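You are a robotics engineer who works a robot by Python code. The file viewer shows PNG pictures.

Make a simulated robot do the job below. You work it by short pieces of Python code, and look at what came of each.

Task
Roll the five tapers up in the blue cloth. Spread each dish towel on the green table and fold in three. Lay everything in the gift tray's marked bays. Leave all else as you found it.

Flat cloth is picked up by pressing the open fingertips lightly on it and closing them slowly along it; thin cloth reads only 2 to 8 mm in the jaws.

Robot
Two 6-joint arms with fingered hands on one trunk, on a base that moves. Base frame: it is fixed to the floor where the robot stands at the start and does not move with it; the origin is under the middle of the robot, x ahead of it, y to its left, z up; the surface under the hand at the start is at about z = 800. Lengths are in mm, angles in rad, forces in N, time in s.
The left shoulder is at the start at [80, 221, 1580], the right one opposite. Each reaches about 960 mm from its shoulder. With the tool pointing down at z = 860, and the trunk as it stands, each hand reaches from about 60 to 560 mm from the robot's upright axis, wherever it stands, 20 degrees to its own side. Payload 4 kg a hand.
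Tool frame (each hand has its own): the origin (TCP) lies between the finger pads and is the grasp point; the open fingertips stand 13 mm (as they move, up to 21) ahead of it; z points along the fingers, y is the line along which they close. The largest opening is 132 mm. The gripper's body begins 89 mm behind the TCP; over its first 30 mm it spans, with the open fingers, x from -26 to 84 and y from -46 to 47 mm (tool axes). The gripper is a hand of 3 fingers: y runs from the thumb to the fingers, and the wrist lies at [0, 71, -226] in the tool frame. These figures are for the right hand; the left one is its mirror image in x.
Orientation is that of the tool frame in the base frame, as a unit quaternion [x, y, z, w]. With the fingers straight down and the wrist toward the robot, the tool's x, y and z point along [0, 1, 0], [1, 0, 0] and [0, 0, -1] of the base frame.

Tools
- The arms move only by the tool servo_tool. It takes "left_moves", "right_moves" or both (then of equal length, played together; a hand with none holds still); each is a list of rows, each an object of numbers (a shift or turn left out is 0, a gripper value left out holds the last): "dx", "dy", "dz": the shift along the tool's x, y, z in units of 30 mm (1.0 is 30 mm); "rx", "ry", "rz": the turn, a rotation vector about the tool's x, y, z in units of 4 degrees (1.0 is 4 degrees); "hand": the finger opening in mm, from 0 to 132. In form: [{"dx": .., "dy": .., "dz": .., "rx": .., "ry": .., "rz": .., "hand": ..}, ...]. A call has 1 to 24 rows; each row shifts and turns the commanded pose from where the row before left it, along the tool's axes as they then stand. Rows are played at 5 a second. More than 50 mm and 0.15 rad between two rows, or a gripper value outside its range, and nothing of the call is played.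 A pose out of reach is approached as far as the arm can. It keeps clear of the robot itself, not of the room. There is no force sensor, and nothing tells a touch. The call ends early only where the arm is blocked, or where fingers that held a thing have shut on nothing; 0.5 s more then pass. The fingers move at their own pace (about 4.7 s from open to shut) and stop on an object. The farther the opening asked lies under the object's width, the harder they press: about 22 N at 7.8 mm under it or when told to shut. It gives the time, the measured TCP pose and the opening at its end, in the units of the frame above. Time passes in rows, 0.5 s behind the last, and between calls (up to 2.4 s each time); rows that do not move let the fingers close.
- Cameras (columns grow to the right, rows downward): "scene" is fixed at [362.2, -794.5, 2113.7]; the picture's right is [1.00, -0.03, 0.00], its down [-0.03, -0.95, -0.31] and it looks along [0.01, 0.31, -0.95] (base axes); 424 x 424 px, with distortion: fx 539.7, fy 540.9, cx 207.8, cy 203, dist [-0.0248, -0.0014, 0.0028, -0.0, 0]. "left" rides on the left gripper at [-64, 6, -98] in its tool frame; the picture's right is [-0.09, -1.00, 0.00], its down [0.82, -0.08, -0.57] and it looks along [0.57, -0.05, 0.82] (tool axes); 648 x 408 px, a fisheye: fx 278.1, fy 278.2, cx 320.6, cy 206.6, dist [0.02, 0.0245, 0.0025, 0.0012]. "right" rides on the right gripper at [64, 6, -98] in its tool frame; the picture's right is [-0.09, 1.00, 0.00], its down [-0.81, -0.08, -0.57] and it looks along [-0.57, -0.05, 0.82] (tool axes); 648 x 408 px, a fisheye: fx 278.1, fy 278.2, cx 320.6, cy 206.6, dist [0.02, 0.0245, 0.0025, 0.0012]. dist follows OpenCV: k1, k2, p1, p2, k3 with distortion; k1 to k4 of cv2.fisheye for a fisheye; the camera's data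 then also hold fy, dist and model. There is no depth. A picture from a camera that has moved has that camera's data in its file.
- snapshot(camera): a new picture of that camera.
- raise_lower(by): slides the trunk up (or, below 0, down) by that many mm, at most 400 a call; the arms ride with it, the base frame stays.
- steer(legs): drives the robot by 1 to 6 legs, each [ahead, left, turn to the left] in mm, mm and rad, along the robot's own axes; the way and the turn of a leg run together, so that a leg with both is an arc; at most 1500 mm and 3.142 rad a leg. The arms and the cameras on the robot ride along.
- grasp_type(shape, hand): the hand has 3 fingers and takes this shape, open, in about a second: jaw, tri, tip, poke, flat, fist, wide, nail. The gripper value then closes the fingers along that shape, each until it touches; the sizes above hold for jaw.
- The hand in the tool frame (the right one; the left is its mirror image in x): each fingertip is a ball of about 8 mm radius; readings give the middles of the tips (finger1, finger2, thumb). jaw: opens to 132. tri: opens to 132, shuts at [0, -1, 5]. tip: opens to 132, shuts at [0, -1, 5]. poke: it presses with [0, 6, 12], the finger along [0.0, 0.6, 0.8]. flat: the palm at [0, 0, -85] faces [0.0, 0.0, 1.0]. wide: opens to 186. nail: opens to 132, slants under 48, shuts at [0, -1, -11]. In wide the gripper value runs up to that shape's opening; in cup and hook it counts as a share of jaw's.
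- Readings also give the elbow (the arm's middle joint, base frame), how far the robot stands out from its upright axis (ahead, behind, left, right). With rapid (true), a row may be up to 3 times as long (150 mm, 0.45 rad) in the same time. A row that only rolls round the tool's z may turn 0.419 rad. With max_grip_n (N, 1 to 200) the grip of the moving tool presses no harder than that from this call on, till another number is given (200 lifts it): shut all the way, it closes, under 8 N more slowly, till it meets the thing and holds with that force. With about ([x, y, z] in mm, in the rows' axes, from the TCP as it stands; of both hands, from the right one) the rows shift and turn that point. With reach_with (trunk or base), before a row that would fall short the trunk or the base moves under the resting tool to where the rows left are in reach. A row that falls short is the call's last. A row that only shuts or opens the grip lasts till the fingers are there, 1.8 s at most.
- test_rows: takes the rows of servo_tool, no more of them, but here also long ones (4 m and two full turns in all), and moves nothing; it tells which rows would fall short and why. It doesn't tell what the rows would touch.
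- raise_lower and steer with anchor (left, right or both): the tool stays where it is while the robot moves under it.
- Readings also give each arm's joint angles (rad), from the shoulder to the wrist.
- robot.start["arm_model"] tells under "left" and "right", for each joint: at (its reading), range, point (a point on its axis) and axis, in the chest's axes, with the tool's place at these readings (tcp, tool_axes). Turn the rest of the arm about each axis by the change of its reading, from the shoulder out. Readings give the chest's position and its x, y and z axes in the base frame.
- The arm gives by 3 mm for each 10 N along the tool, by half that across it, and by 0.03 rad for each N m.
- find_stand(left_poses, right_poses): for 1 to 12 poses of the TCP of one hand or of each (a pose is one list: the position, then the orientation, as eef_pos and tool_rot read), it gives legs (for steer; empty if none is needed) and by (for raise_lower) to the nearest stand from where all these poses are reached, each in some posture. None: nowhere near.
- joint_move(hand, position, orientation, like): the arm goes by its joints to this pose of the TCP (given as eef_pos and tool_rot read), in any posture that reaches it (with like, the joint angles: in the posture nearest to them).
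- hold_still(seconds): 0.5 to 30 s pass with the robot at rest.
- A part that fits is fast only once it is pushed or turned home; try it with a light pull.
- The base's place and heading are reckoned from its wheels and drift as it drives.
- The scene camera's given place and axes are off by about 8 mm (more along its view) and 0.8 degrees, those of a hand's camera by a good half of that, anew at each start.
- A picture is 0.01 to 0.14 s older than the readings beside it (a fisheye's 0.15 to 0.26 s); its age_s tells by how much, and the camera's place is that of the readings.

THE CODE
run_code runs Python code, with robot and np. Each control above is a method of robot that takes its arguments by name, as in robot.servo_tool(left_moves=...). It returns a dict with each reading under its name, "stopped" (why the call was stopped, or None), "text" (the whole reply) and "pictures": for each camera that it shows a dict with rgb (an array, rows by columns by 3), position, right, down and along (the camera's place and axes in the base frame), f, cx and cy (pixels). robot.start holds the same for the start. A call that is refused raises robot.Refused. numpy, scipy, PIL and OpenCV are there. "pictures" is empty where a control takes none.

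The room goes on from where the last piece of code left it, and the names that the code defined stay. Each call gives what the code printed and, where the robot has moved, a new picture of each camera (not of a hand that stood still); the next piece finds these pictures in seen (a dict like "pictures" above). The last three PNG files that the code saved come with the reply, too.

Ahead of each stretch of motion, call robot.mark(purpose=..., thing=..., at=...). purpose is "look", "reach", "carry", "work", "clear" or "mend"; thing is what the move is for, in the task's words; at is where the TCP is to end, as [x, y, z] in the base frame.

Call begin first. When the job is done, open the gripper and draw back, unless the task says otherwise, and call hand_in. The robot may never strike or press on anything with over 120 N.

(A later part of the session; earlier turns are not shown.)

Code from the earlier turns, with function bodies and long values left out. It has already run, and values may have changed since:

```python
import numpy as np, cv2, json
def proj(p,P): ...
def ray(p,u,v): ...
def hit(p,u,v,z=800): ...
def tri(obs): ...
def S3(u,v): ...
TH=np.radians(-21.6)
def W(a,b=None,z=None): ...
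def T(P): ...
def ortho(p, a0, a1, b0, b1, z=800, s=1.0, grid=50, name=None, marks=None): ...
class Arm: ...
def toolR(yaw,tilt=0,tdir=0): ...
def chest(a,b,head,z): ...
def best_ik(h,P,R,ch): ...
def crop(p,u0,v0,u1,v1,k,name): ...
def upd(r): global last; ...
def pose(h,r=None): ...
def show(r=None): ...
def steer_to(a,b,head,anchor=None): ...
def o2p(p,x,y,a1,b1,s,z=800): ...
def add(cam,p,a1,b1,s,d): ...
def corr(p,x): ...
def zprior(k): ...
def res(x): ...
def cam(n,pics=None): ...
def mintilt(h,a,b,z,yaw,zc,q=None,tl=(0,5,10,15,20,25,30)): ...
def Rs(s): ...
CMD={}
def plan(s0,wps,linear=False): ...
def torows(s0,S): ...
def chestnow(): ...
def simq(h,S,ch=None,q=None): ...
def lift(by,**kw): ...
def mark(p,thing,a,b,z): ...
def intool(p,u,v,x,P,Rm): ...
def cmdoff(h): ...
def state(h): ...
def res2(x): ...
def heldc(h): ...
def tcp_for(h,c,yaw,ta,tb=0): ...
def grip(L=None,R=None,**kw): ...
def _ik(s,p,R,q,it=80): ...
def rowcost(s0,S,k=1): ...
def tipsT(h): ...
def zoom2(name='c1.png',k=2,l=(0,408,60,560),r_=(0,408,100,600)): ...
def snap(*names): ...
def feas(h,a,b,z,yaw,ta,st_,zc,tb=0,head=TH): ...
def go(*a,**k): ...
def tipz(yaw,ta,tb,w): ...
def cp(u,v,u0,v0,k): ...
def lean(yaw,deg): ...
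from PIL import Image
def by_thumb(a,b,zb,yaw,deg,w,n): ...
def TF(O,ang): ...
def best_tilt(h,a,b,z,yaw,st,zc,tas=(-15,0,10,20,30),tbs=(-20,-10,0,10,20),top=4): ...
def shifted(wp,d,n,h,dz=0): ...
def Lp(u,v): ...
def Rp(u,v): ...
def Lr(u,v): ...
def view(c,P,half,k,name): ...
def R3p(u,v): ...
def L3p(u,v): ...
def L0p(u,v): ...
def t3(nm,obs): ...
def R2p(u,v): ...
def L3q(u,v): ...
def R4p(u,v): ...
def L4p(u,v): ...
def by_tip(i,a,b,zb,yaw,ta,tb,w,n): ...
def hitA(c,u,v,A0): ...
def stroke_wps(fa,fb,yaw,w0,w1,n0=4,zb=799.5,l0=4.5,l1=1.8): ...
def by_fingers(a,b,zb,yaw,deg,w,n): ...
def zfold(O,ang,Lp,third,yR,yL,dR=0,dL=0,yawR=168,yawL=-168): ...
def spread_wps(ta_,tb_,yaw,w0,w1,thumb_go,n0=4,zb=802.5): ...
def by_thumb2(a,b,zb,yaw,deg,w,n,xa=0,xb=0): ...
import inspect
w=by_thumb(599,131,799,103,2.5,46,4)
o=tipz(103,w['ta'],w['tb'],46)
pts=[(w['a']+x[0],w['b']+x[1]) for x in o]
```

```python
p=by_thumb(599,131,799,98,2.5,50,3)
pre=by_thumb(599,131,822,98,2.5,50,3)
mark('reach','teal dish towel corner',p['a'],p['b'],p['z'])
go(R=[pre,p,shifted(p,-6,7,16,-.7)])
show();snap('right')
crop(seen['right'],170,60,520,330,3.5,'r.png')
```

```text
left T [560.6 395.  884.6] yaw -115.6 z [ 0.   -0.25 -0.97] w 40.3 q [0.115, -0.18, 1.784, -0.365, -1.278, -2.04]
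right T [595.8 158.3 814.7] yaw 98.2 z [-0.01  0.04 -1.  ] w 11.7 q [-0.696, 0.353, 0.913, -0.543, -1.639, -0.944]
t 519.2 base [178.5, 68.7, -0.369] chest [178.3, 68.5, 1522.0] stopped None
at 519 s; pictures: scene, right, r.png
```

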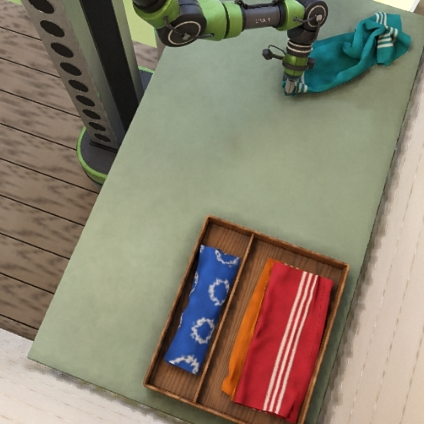

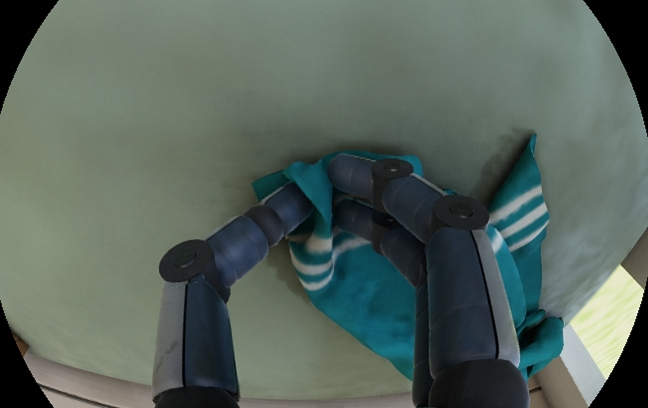

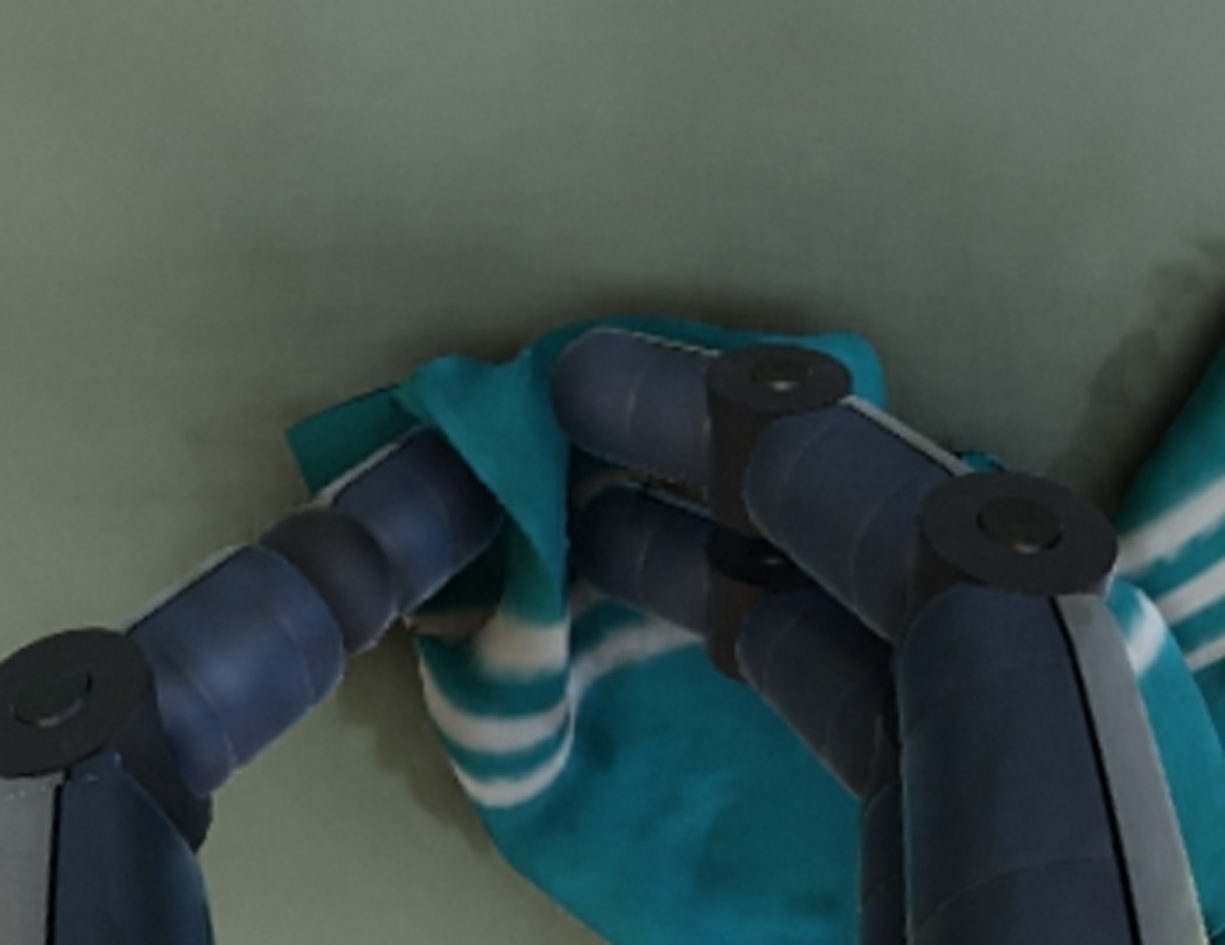

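```python
r=grip(R=0);print(r['right_gripper_width'])
prevR=cam('right')
if r['right_gripper_width']>=2.8:
    mark('work','teal dish towel corner',585,105,872)
    go(R=[dict(n=2,a=594,b=152,z=838),dict(n=4,a=585,b=105,z=872,tb=18,ta=0)],
       L=[dict(n=2),dict(n=4,a=570,b=325,z=868,yaw=-110,tb=-8,ta=0,h=42)])
show();snap()
Image.fromarray(seen['right']['rgb']).resize((1296,816),Image.LANCZOS).save('r.png')
Image.fromarray(seen['left']['rgb']).resize((1296,816),Image.LANCZOS).save('l.png')
```

```text
9.9
left T [570.2 324.7 867.8] yaw -110.1 z [-0.   -0.14 -0.99] w 40.3 q [-0.187, -0.122, 1.676, -0.559, -1.429, -1.677]
right T [584.8 104.5 872.2] yaw 98.8 z [ 0.    0.31 -0.95] w 9.4 q [-0.496, 0.059, 1.504, -0.38, -1.655, -1.211]
t 521.8 base [178.5, 68.7, -0.369] chest [178.8, 67.7, 1522.0] stopped None
at 522 s; pictures: scene, right, left, r.png, l.png
```

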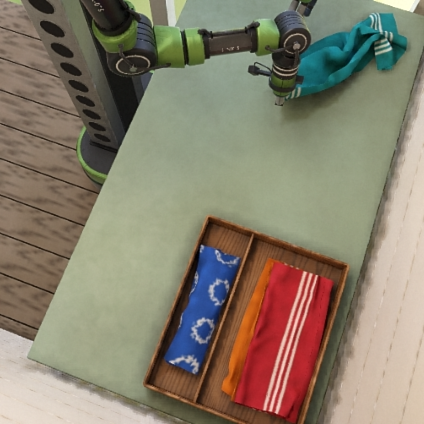

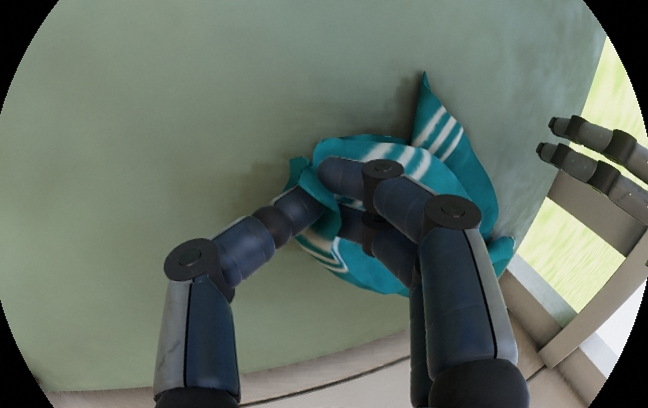

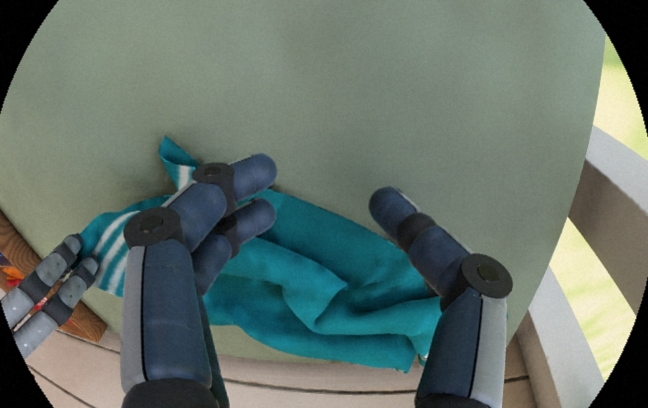

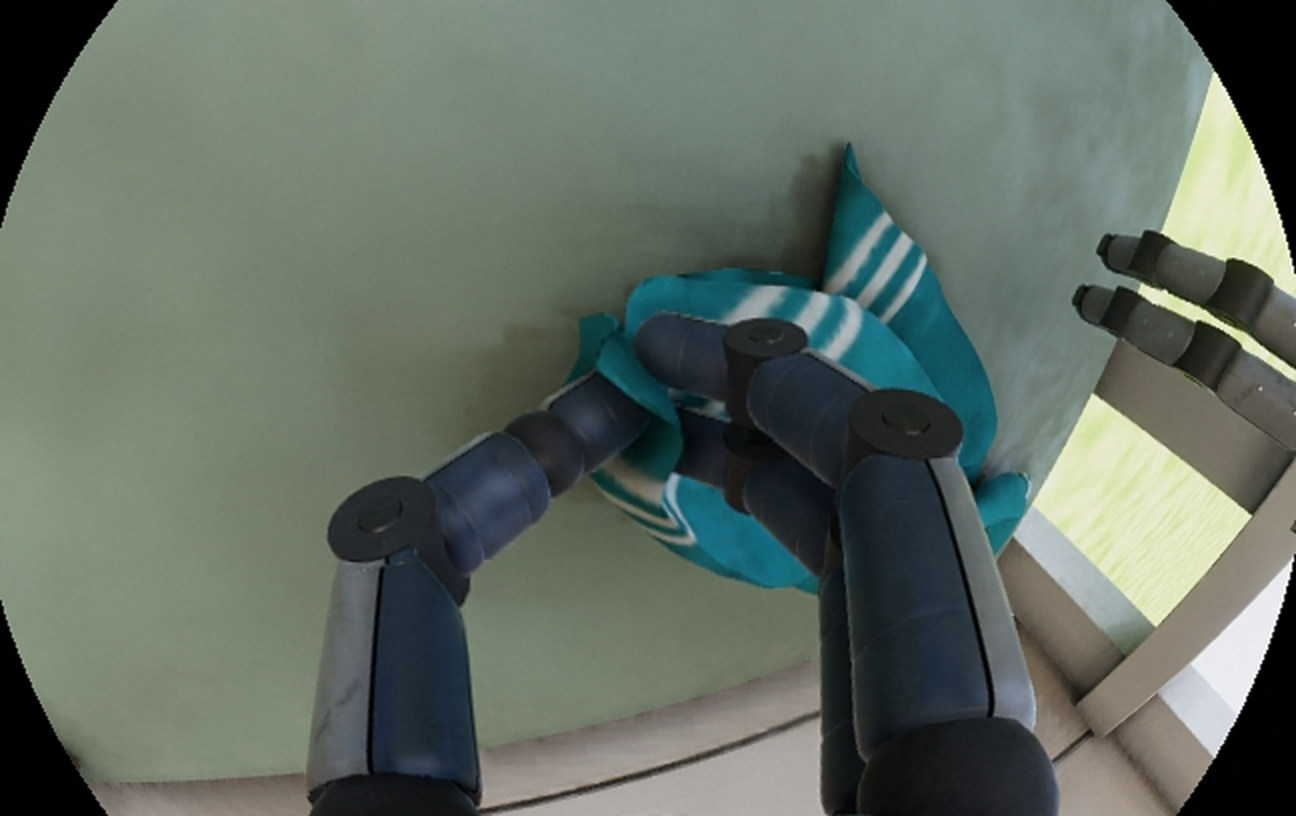

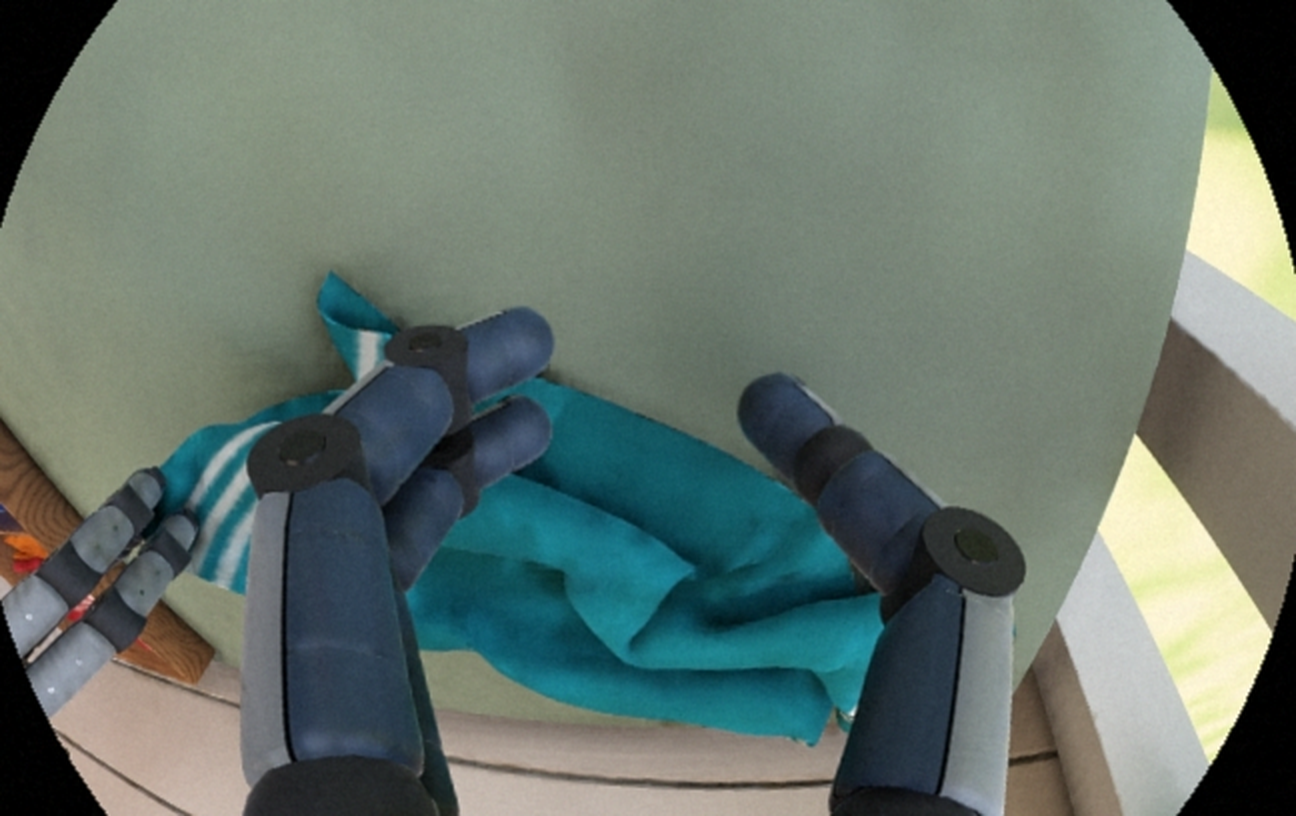

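```python
cr,cl=cam('right'),cam('left')
t3('tip',[(cr,849/2,143/2),(cl,331/2,271/2)])
crop(seen['right'],380,50,520,190,6,'r.png')
crop(seen['left'],130,110,270,250,6,'l.png')
a=ortho(cr,500,680,150,330,z=805,s=3.5,grid=20);b=ortho(cl,500,680,150,330,z=805,s=3.5,grid=20)
Image.fromarray(np.hstack([a,b])).save('s.png')
```

```text
tip [534.7 204.7 803.4] [np.float64(2.3), np.float64(2.2)]
at 522 s; pictures: r.png, l.png, s.png
```

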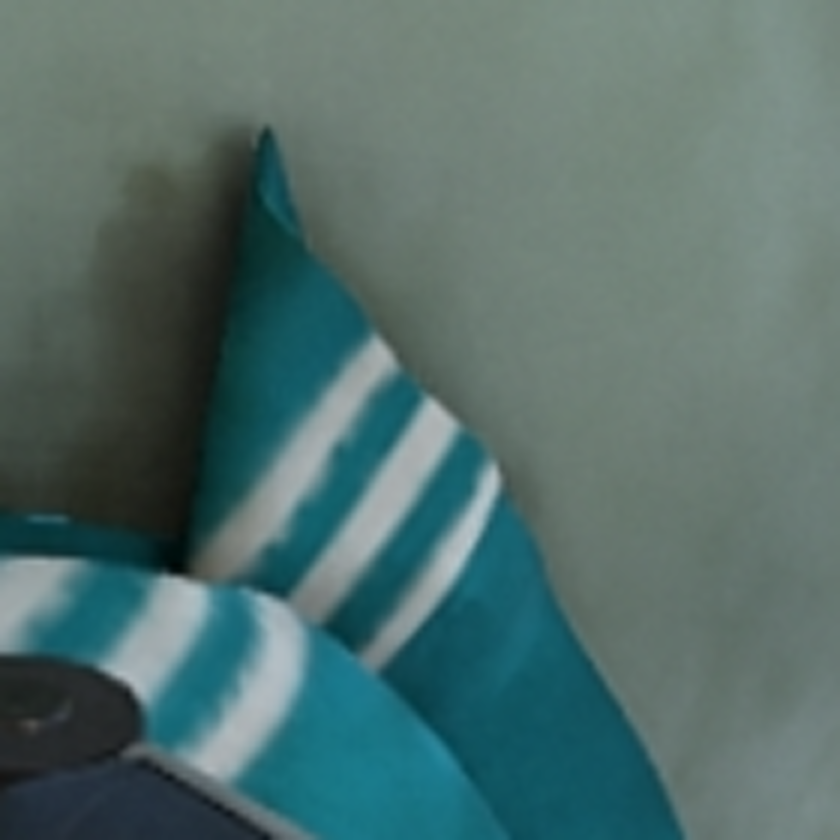

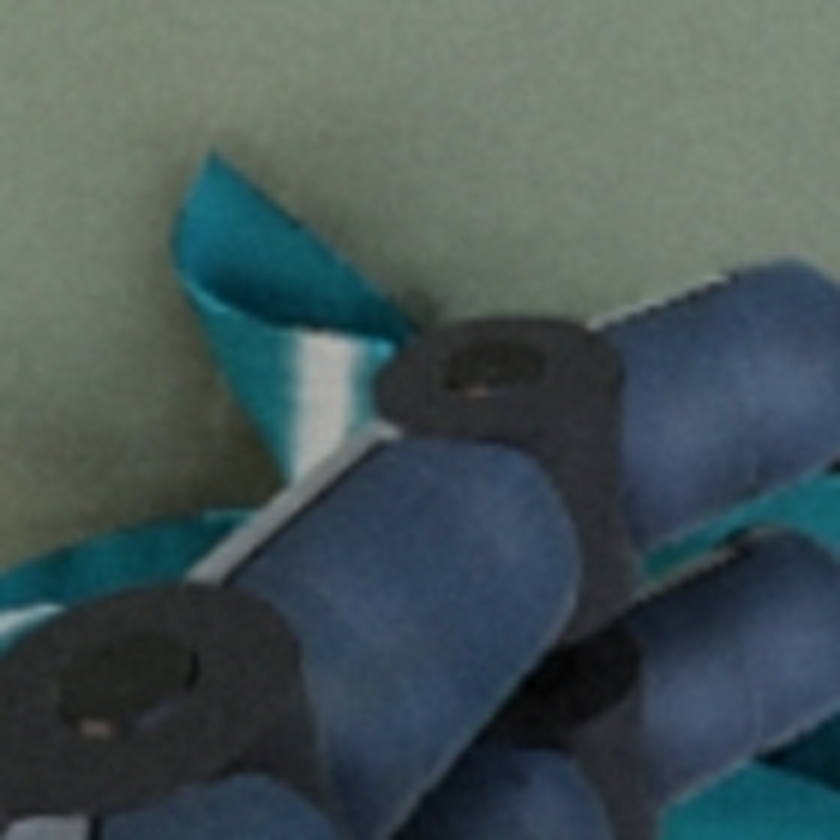

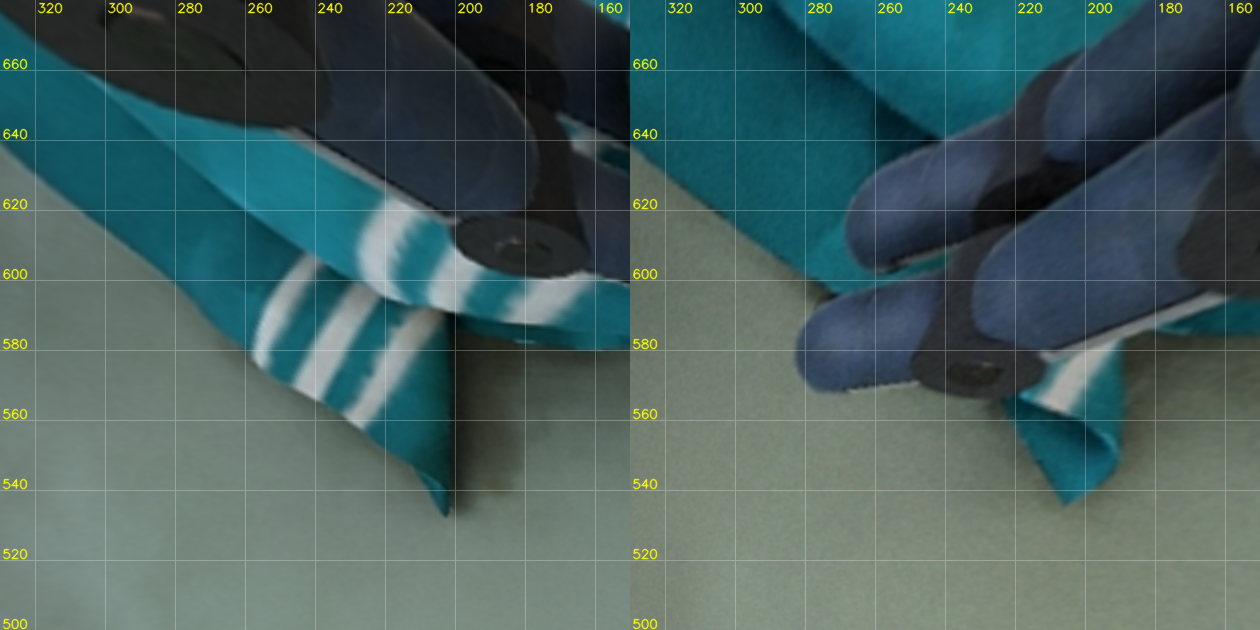

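```python
pL=by_thumb(565,242,799.3,-105,2.5,46,3)
preL=by_thumb(565,242,835,-105,2.5,46,5)
Rw=[dict(n=5,a=585,b=98,z=858,yaw=108,tb=38,ta=0)]
print(pL)
S=go(L=[preL,pL],R=Rw,dry=True)
def wrist(s): 
    R=Rs(s);return T(W(*s[:3])+R@np.array([0,71,-226]))
for i in range(len(S['left'])): print(wrist(S['left'][i]).round(),wrist(S['right'][i]).round(),np.linalg.norm(wrist(S['left'][i])-wrist(S['right'][i])).round())
```

```text
{'n': 3, 'a': np.float64(557.0316621100237), 'b': np.float64(212.26175814273248), 'z': np.float64(812.8482035389692), 'yaw': -105, 'h': 46, 'ta': np.float64(-0.6470476127563021), 'tb': np.float64(-2.4148145657226707)}
left n 8 ikerr 0.2 at [] qmin [-0.55 -0.1   1.32 -0.63 -1.66 -1.6 ] qmax [-0.26  0.04  1.64 -0.58 -1.47 -1.22] dq 0.1
right n 8 ikerr 0.0 at [] qmin [-0.46 -0.04  1.51 -0.34 -1.59 -1.51] qmax [-0.28  0.04  1.53 -0.07 -1.29 -1.25] dq 0.09
every row is in reach

[ 545.  267. 1098.] [ 571.   88. 1105.] 181.0
[ 544.  232. 1094.] [ 569.   66. 1100.] 167.0
[ 543.  195. 1089.] [ 566.   43. 1092.] 154.0
[ 542.  165. 1083.] [ 564.   23. 1083.] 144.0
[ 541.  153. 1077.] [ 563.   12. 1078.] 143.0
[ 541.  153. 1066.] [ 563.   12. 1078.] 143.0
[ 541.  153. 1051.] [ 563.   12. 1078.] 145.0
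[ 541.  153. 1042.] [ 563.   12. 1078.] 147.0
at 522 s; pictures: scene
```

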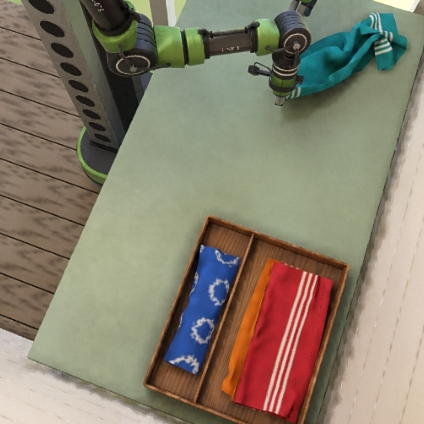

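```python
mark('reach','teal dish towel corner',pL['a'],pL['b'],pL['z'])
go(L=[preL],R=Rw)
show();snap()
cl=cam('left');cr=cam('right')
o=tipz(-105,pL['ta'],pL['tb'],46);pts=[(pL['a']+x[0],pL['b']+x[1]) for x in o]
a=ortho(cr,480,660,130,310,z=805,s=3.5,grid=20,marks=pts);b=ortho(cl,480,660,130,310,z=805,s=3.5,grid=20,marks=pts)
Image.fromarray(np.hstack([a,b])).save('s.png')
crop(seen['left'],170,60,520,330,3.5,'l.png')
```

```text
left T [557.2 211.8 848.8] yaw -105.4 z [-0.01 -0.04 -1.  ] w 44.7 q [-0.552, 0.003, 1.475, -0.628, -1.662, -1.292]
right T [586.1  97.  858.5] yaw 112.2 z [-0.    0.62 -0.79] w 9.4 q [-0.286, -0.047, 1.531, -0.068, -1.295, -1.51]
t 523.7 base [178.5, 68.7, -0.371] chest [178.3, 66.7, 1522.0] stopped None
at 524 s; pictures: scene, right, left, s.png, l.png
```

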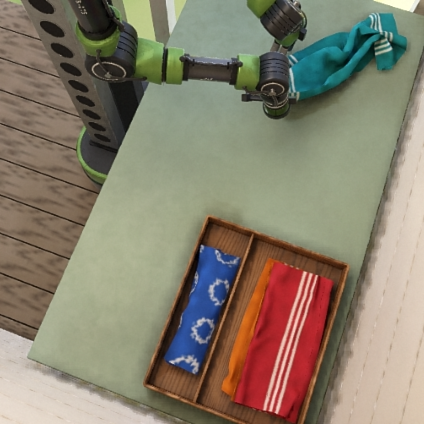

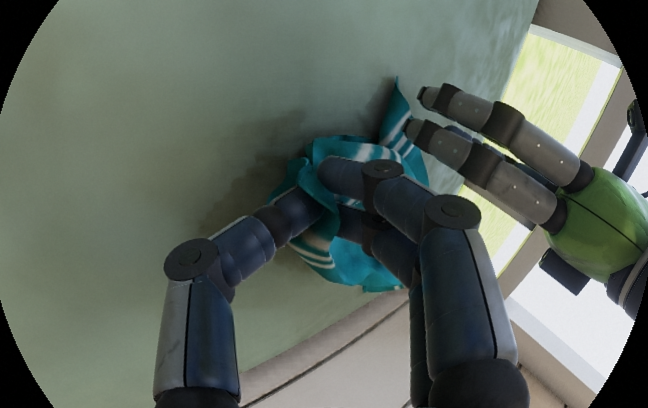

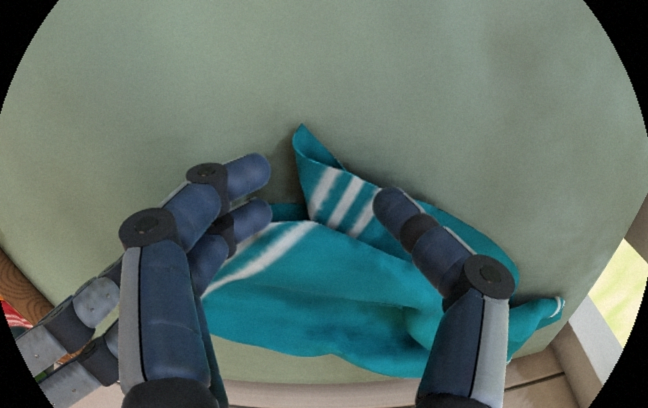

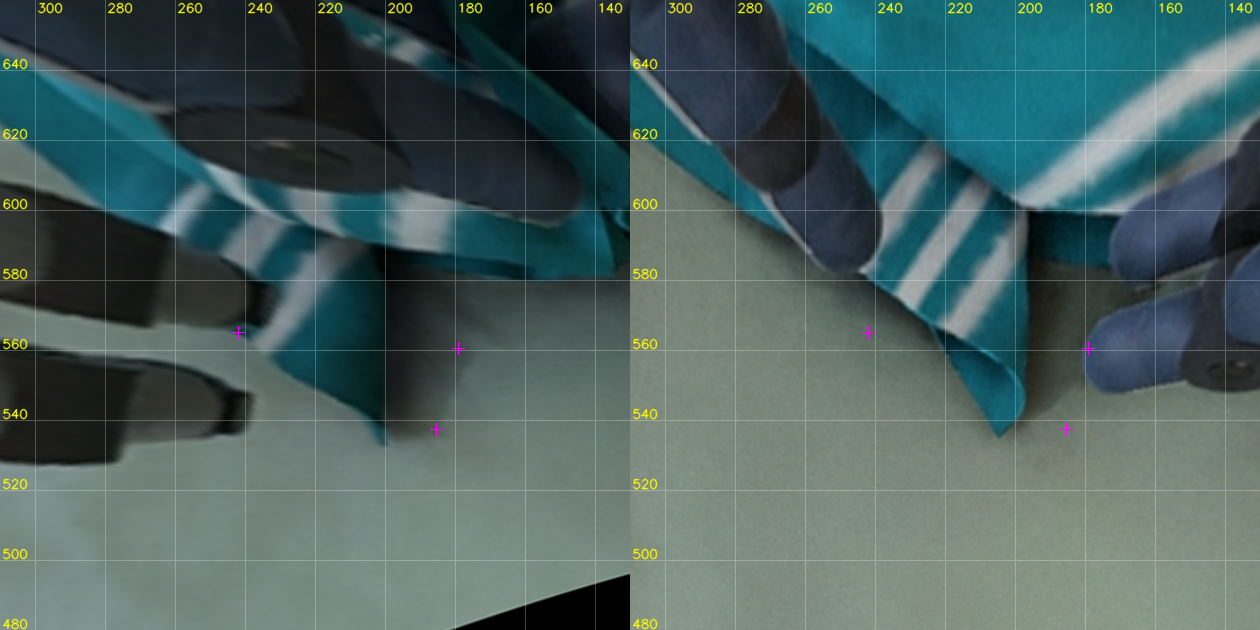

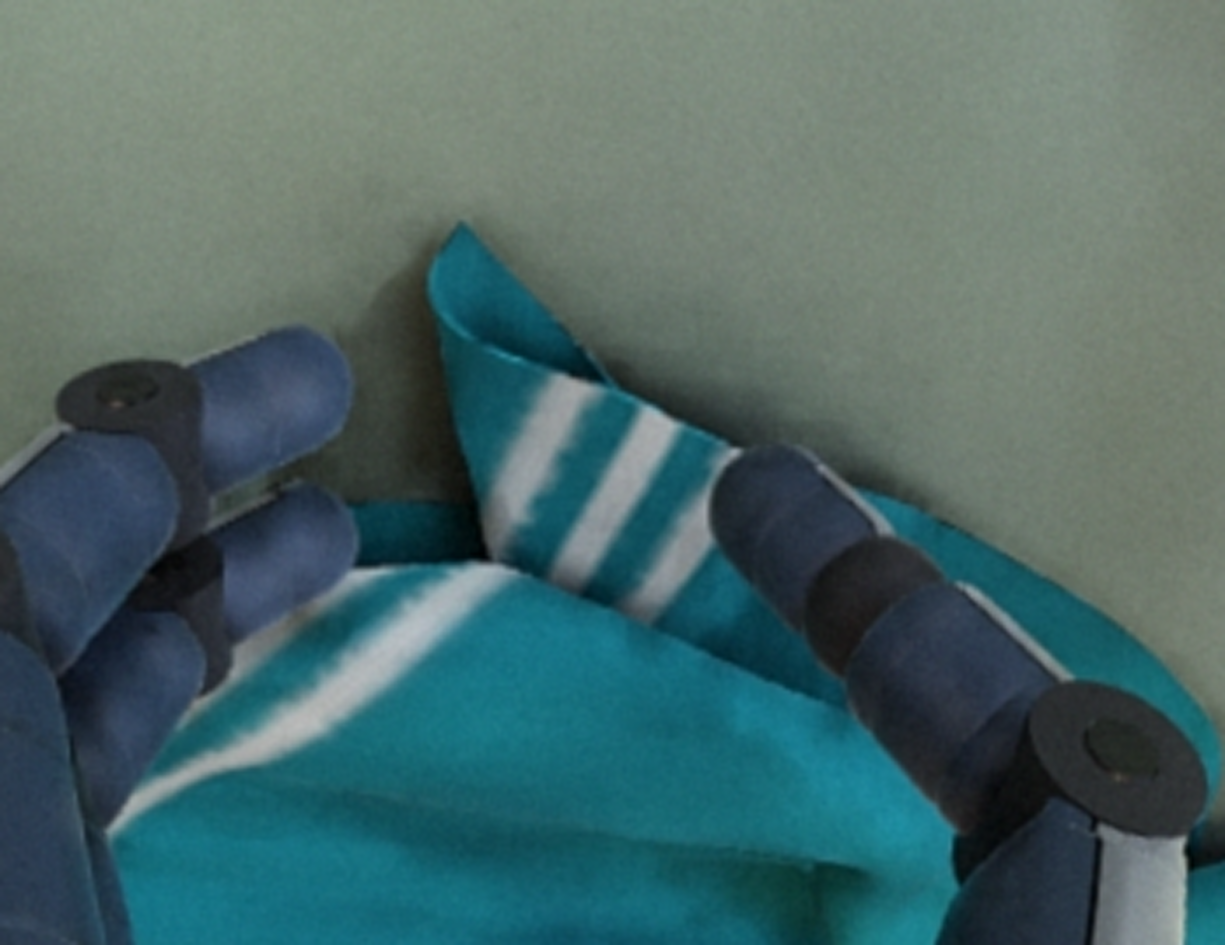

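```python
pL=by_thumb(565,240,799.5,-105,2.5,46,3)
go(L=[pL,shifted(pL,1,7,16,-.7)])
show();snap('left')
crop(seen['left'],170,60,520,330,3.5,'l.png')
```

```text
left T [557.2 209.1 813.9] yaw -104.8 z [-0.01 -0.04 -1.  ] w 8.8 q [-0.557, 0.038, 1.332, -0.623, -1.583, -1.218]
right T [585.2  97.7 858.3] yaw 112.2 z [-0.    0.62 -0.79] w 9.4 q [-0.29, -0.047, 1.531, -0.068, -1.295, -1.508]
t 527.1 base [178.5, 68.7, -0.369] chest [177.6, 66.7, 1522.0] stopped None
at 527 s; pictures: scene, left, l.png
```

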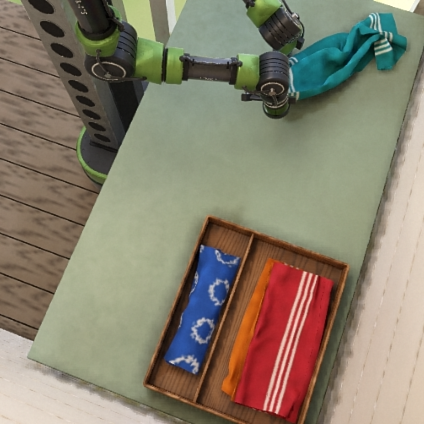

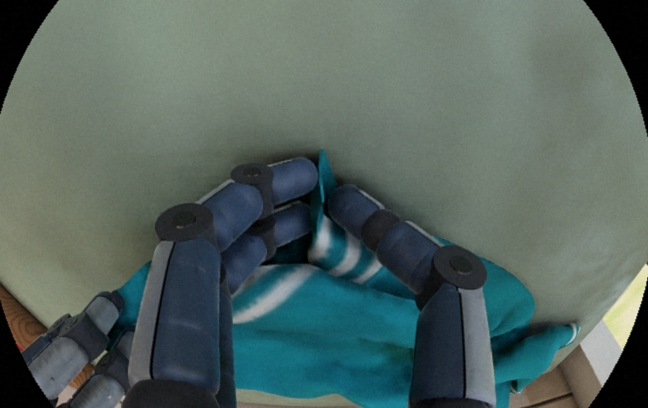

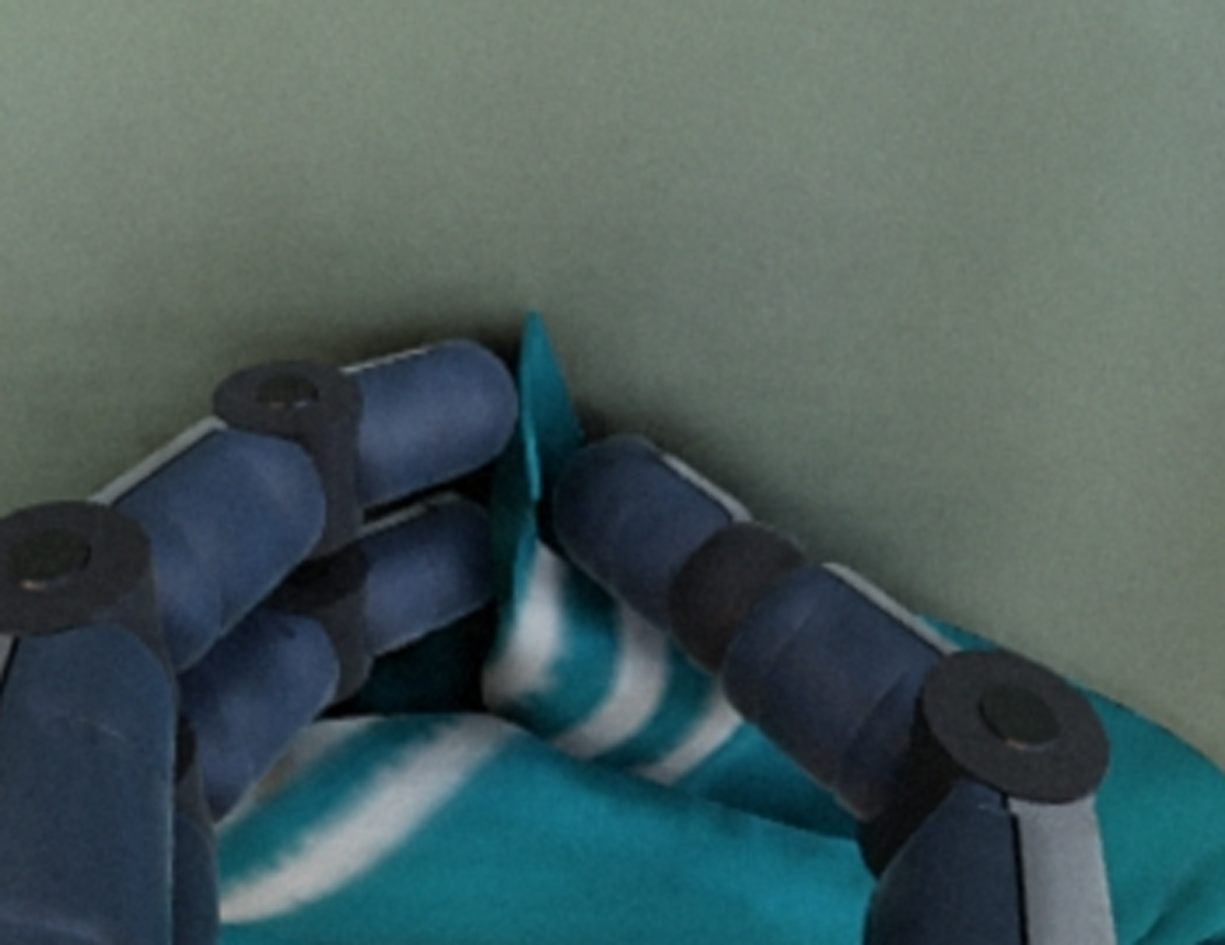

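```python
r=grip(L=0);print(r['left_gripper_width']);print(tipsT('left') if 1 else '')
snap('left')
crop(seen['left'],230,110,430,290,5.5,'l.png')
```

```text
5.2
[[543.90137553 207.69891705 810.44681198]
 [567.8828855  200.21037169 809.72648704]
 [557.93420773 213.83227751 812.70767684]]
at 528 s; pictures: scene, left, l.png
```

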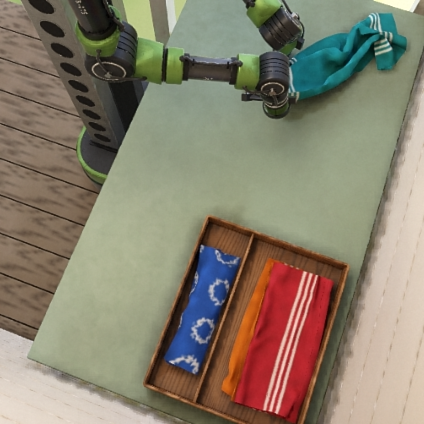

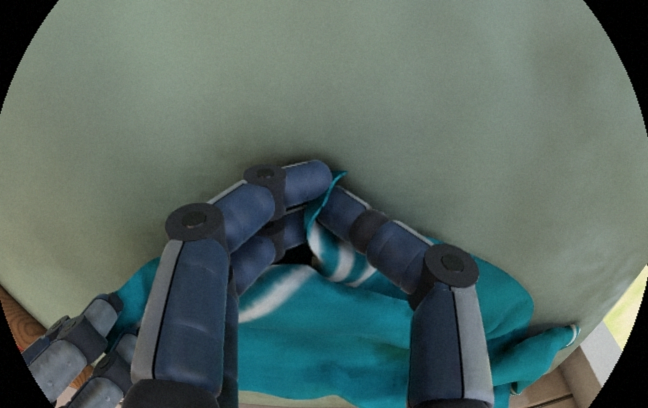

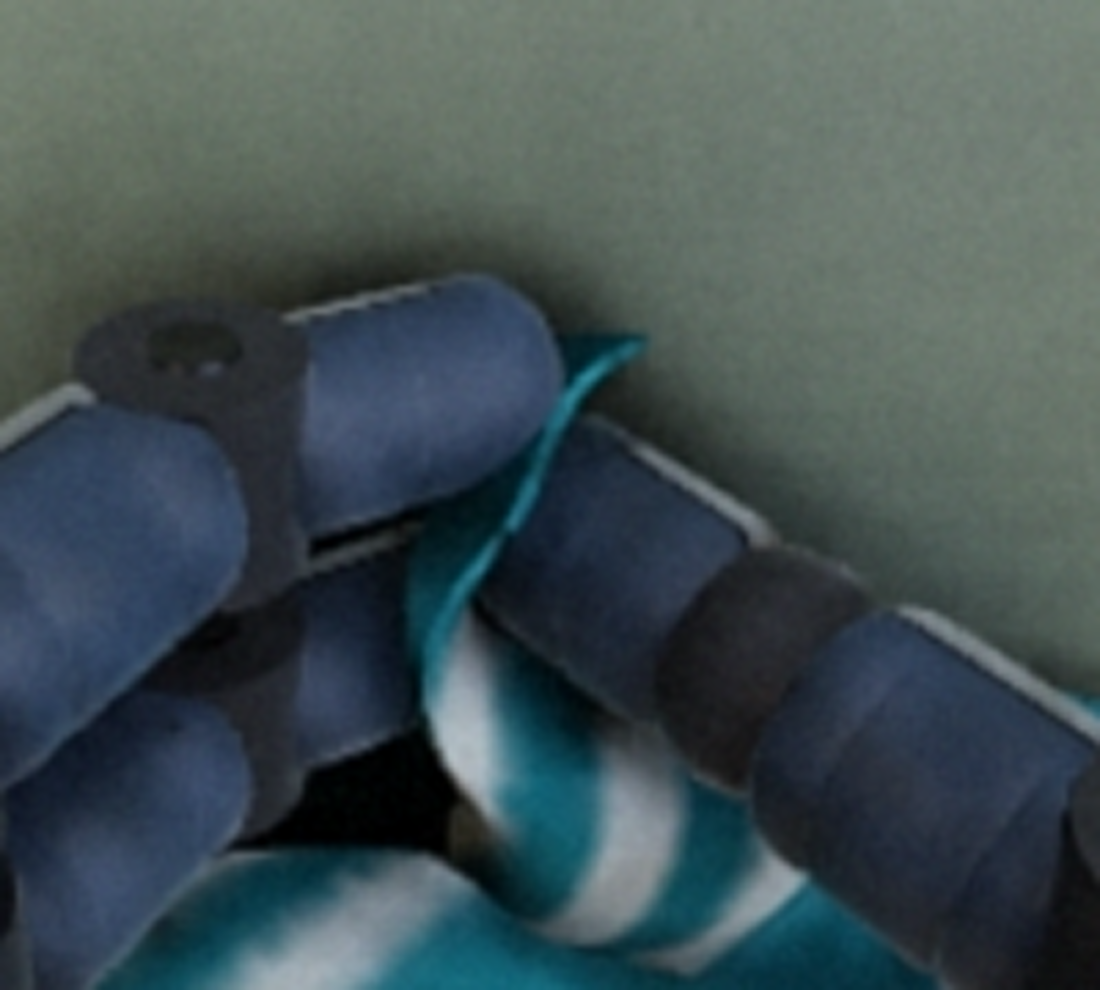

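```python
mark('work','teal dish towel (lift and spread)',590,128,1130)
lift(53);CMD.clear()
Lw=[dict(n=4,a=565,b=232,z=950,tb=-8,ta=5,yaw=-110),dict(n=6,a=590,b=225,z=1130,yaw=-120,ta=25,tb=-14)]
Rw=[dict(n=4,a=580,b=75,z=965,tb=27,ta=5,yaw=112),dict(n=6,a=590,b=35,z=1130,yaw=120,ta=25,tb=14)]
S=go(L=Lw,R=Rw,dry=True)
print([np.linalg.norm(wrist(S['left'][i])-wrist(S['right'][i])).round() for i in range(len(S['left']))])
go(L=Lw,R=Rw)
show();snap()
Image.fromarray(seen['right']['rgb']).resize((1296,816),Image.LANCZOS).save('r.png')
Image.fromarray(seen['left']['rgb']).resize((1296,816),Image.LANCZOS).save('l.png')
crop(seen['scene'],200,0,424,180,4.5,'s.png')
```

```text
left n 10 ikerr 0.0 at [] qmin [-0.54 -0.21  1.4  -0.69 -1.58 -1.58] qmax [-0.47  0.01  2.27 -0.61 -1.55 -1.26] dq 0.12
right n 10 ikerr 0.0 at [] qmin [-0.5  -0.22  1.57 -0.7  -1.55 -1.57] qmax [-0.3  -0.06  2.27 -0.11 -1.32 -1.49] dq 0.11
every row is in reach

[np.float64(150.0), np.float64(156.0), np.float64(163.0), np.float64(166.0), np.float64(168.0), np.float64(169.0), np.float64(170.0), np.float64(171.0), np.float64(172.0), np.float64(173.0)]
left T [ 590.1  224.5 1130.4] yaw -120.0 z [ 0.42 -0.23 -0.88] w 4.2 q [-0.51, -0.216, 2.279, -0.695, -1.552, -1.581]
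right T [ 590.6   35.  1130.4] yaw 119.8 z [ 0.42  0.23 -0.88] w 9.1 q [-0.508, -0.216, 2.279, -0.7, -1.562, -1.573]
t 532.0 base [178.5, 68.7, -0.369] chest [177.7, 67.2, 1574.8] stopped None
at 533 s; pictures: scene, right, left, r.png, l.png, s.png
```

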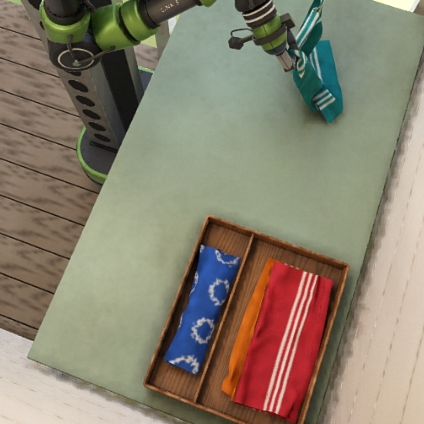

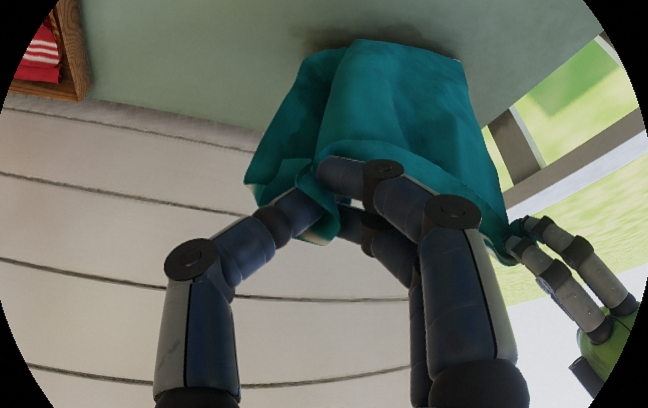

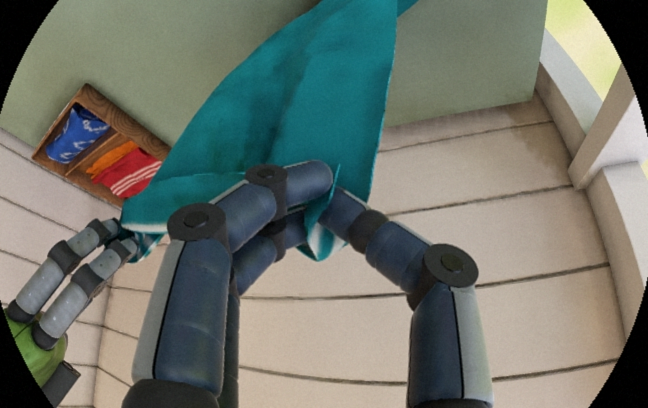

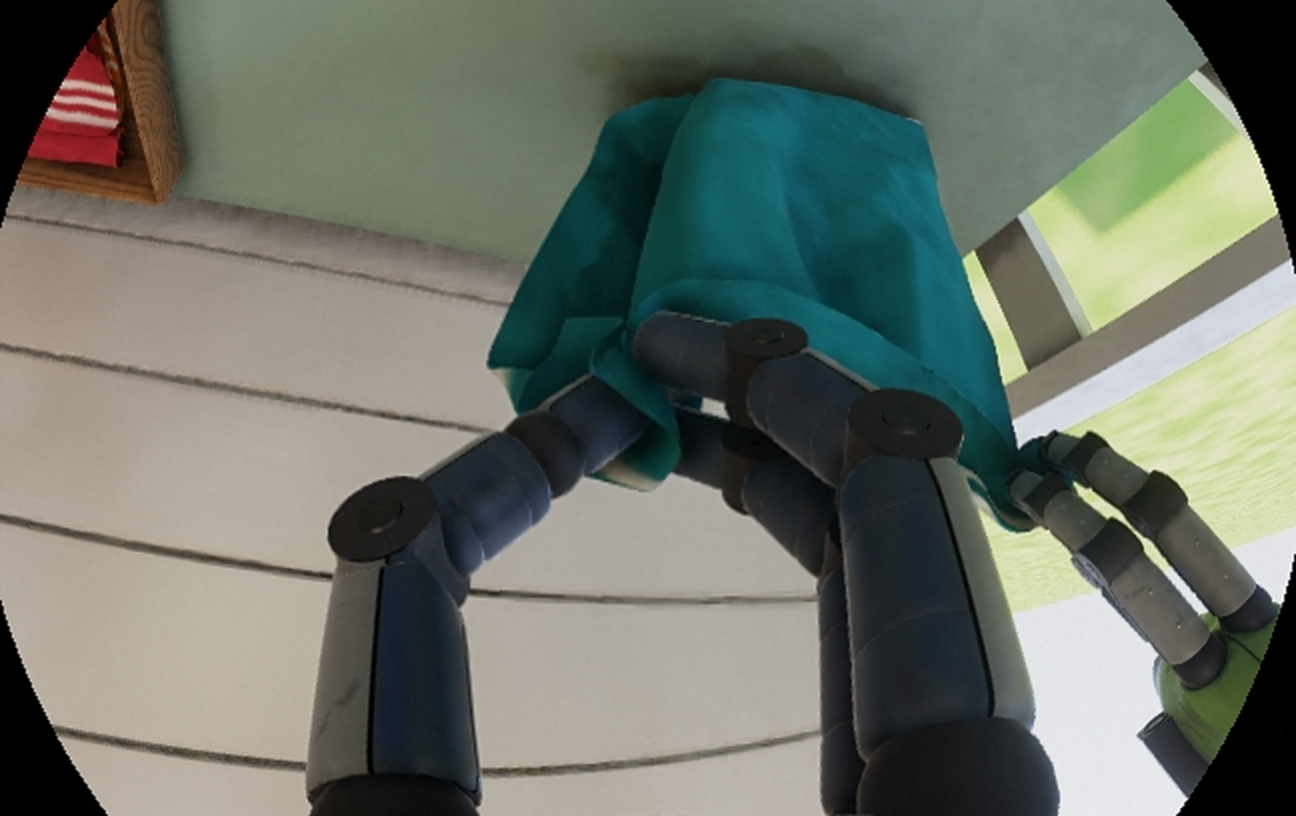

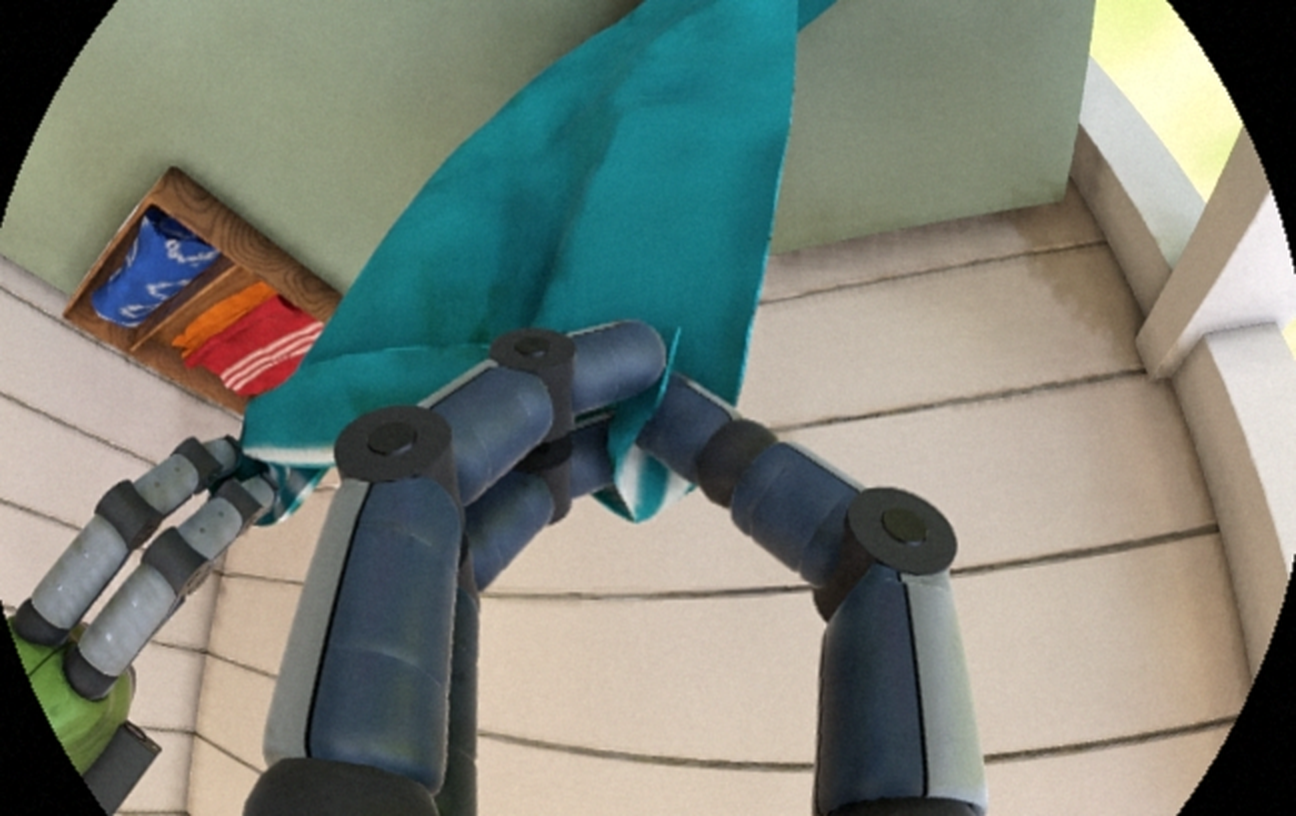

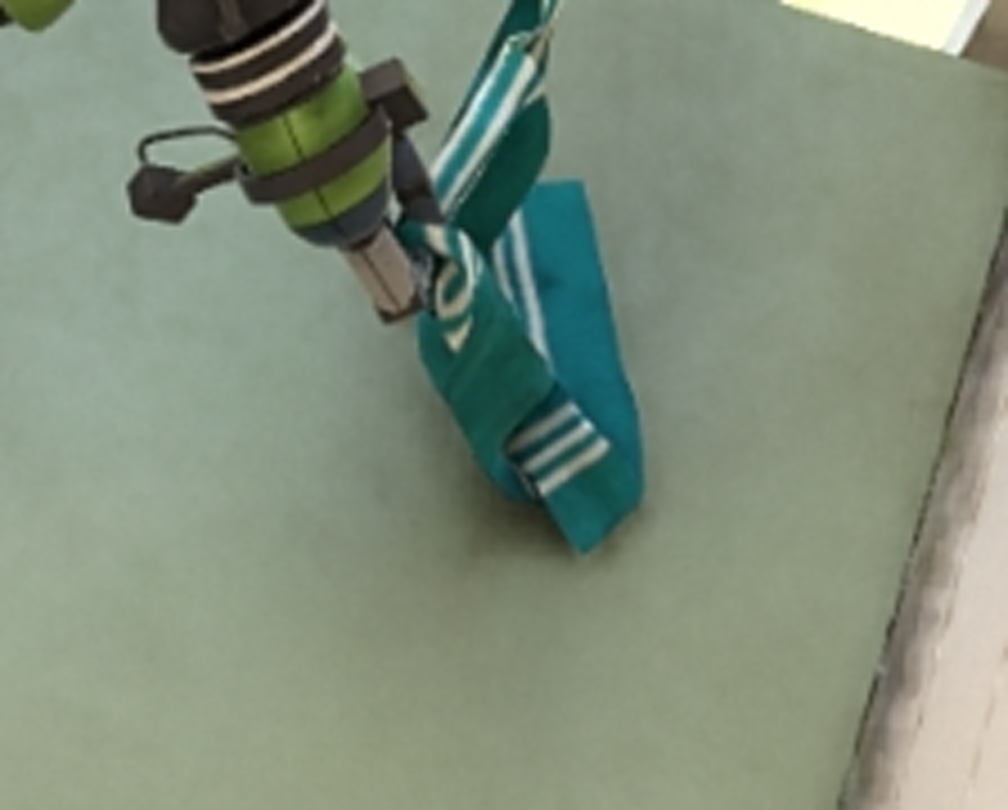

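```python
mark('work','teal dish towel (spread on the table)',745,-50,1350)
steer_to(142,-52,TH);CMD.clear()
show()
go(L=[dict(n=8,a=745,b=52,z=1350,yaw=-125,ta=35,tb=-14)],R=[dict(n=8,a=745,b=-152,z=1350,yaw=125,ta=35,tb=14)])
show();snap()
Image.fromarray(seen['right']['rgb']).resize((1296,816),Image.LANCZOS).save('r.png')
Image.fromarray(seen['left']['rgb']).resize((1296,816),Image.LANCZOS).save('l.png')
crop(seen['scene'],200,20,424,240,4.5,'s.png')
```

```text
left T [ 592.6   38.8 1130.4] yaw -120.2 z [ 0.42 -0.23 -0.88] w 4.2 q [-0.51, -0.216, 2.278, -0.695, -1.552, -1.581]
right T [ 592.5 -150.7 1129.7] yaw 119.5 z [ 0.42  0.23 -0.88] w 9.1 q [-0.508, -0.215, 2.278, -0.698, -1.56, -1.573]
t 535.3 base [112.3, -101.7, -0.376] chest [111.8, -104.7, 1574.8] stopped None
left T [ 744.3   53.  1350.7] yaw -122.2 z [ 0.57 -0.23 -0.79] w 3.9 q [-0.335, 0.382, 2.248, -0.651, -1.721, -2.019]
right T [ 745.5 -151.  1350.5] yaw 122.3 z [ 0.57  0.22 -0.79] w 9.1 q [-0.354, 0.384, 2.239, -0.668, -1.716, -2.009]
t 538.4 base [112.3, -101.4, -0.376] chest [114.8, -102.9, 1574.8] stopped None
at 540 s; pictures: scene, right, left, r.png, l.png, s.png
```

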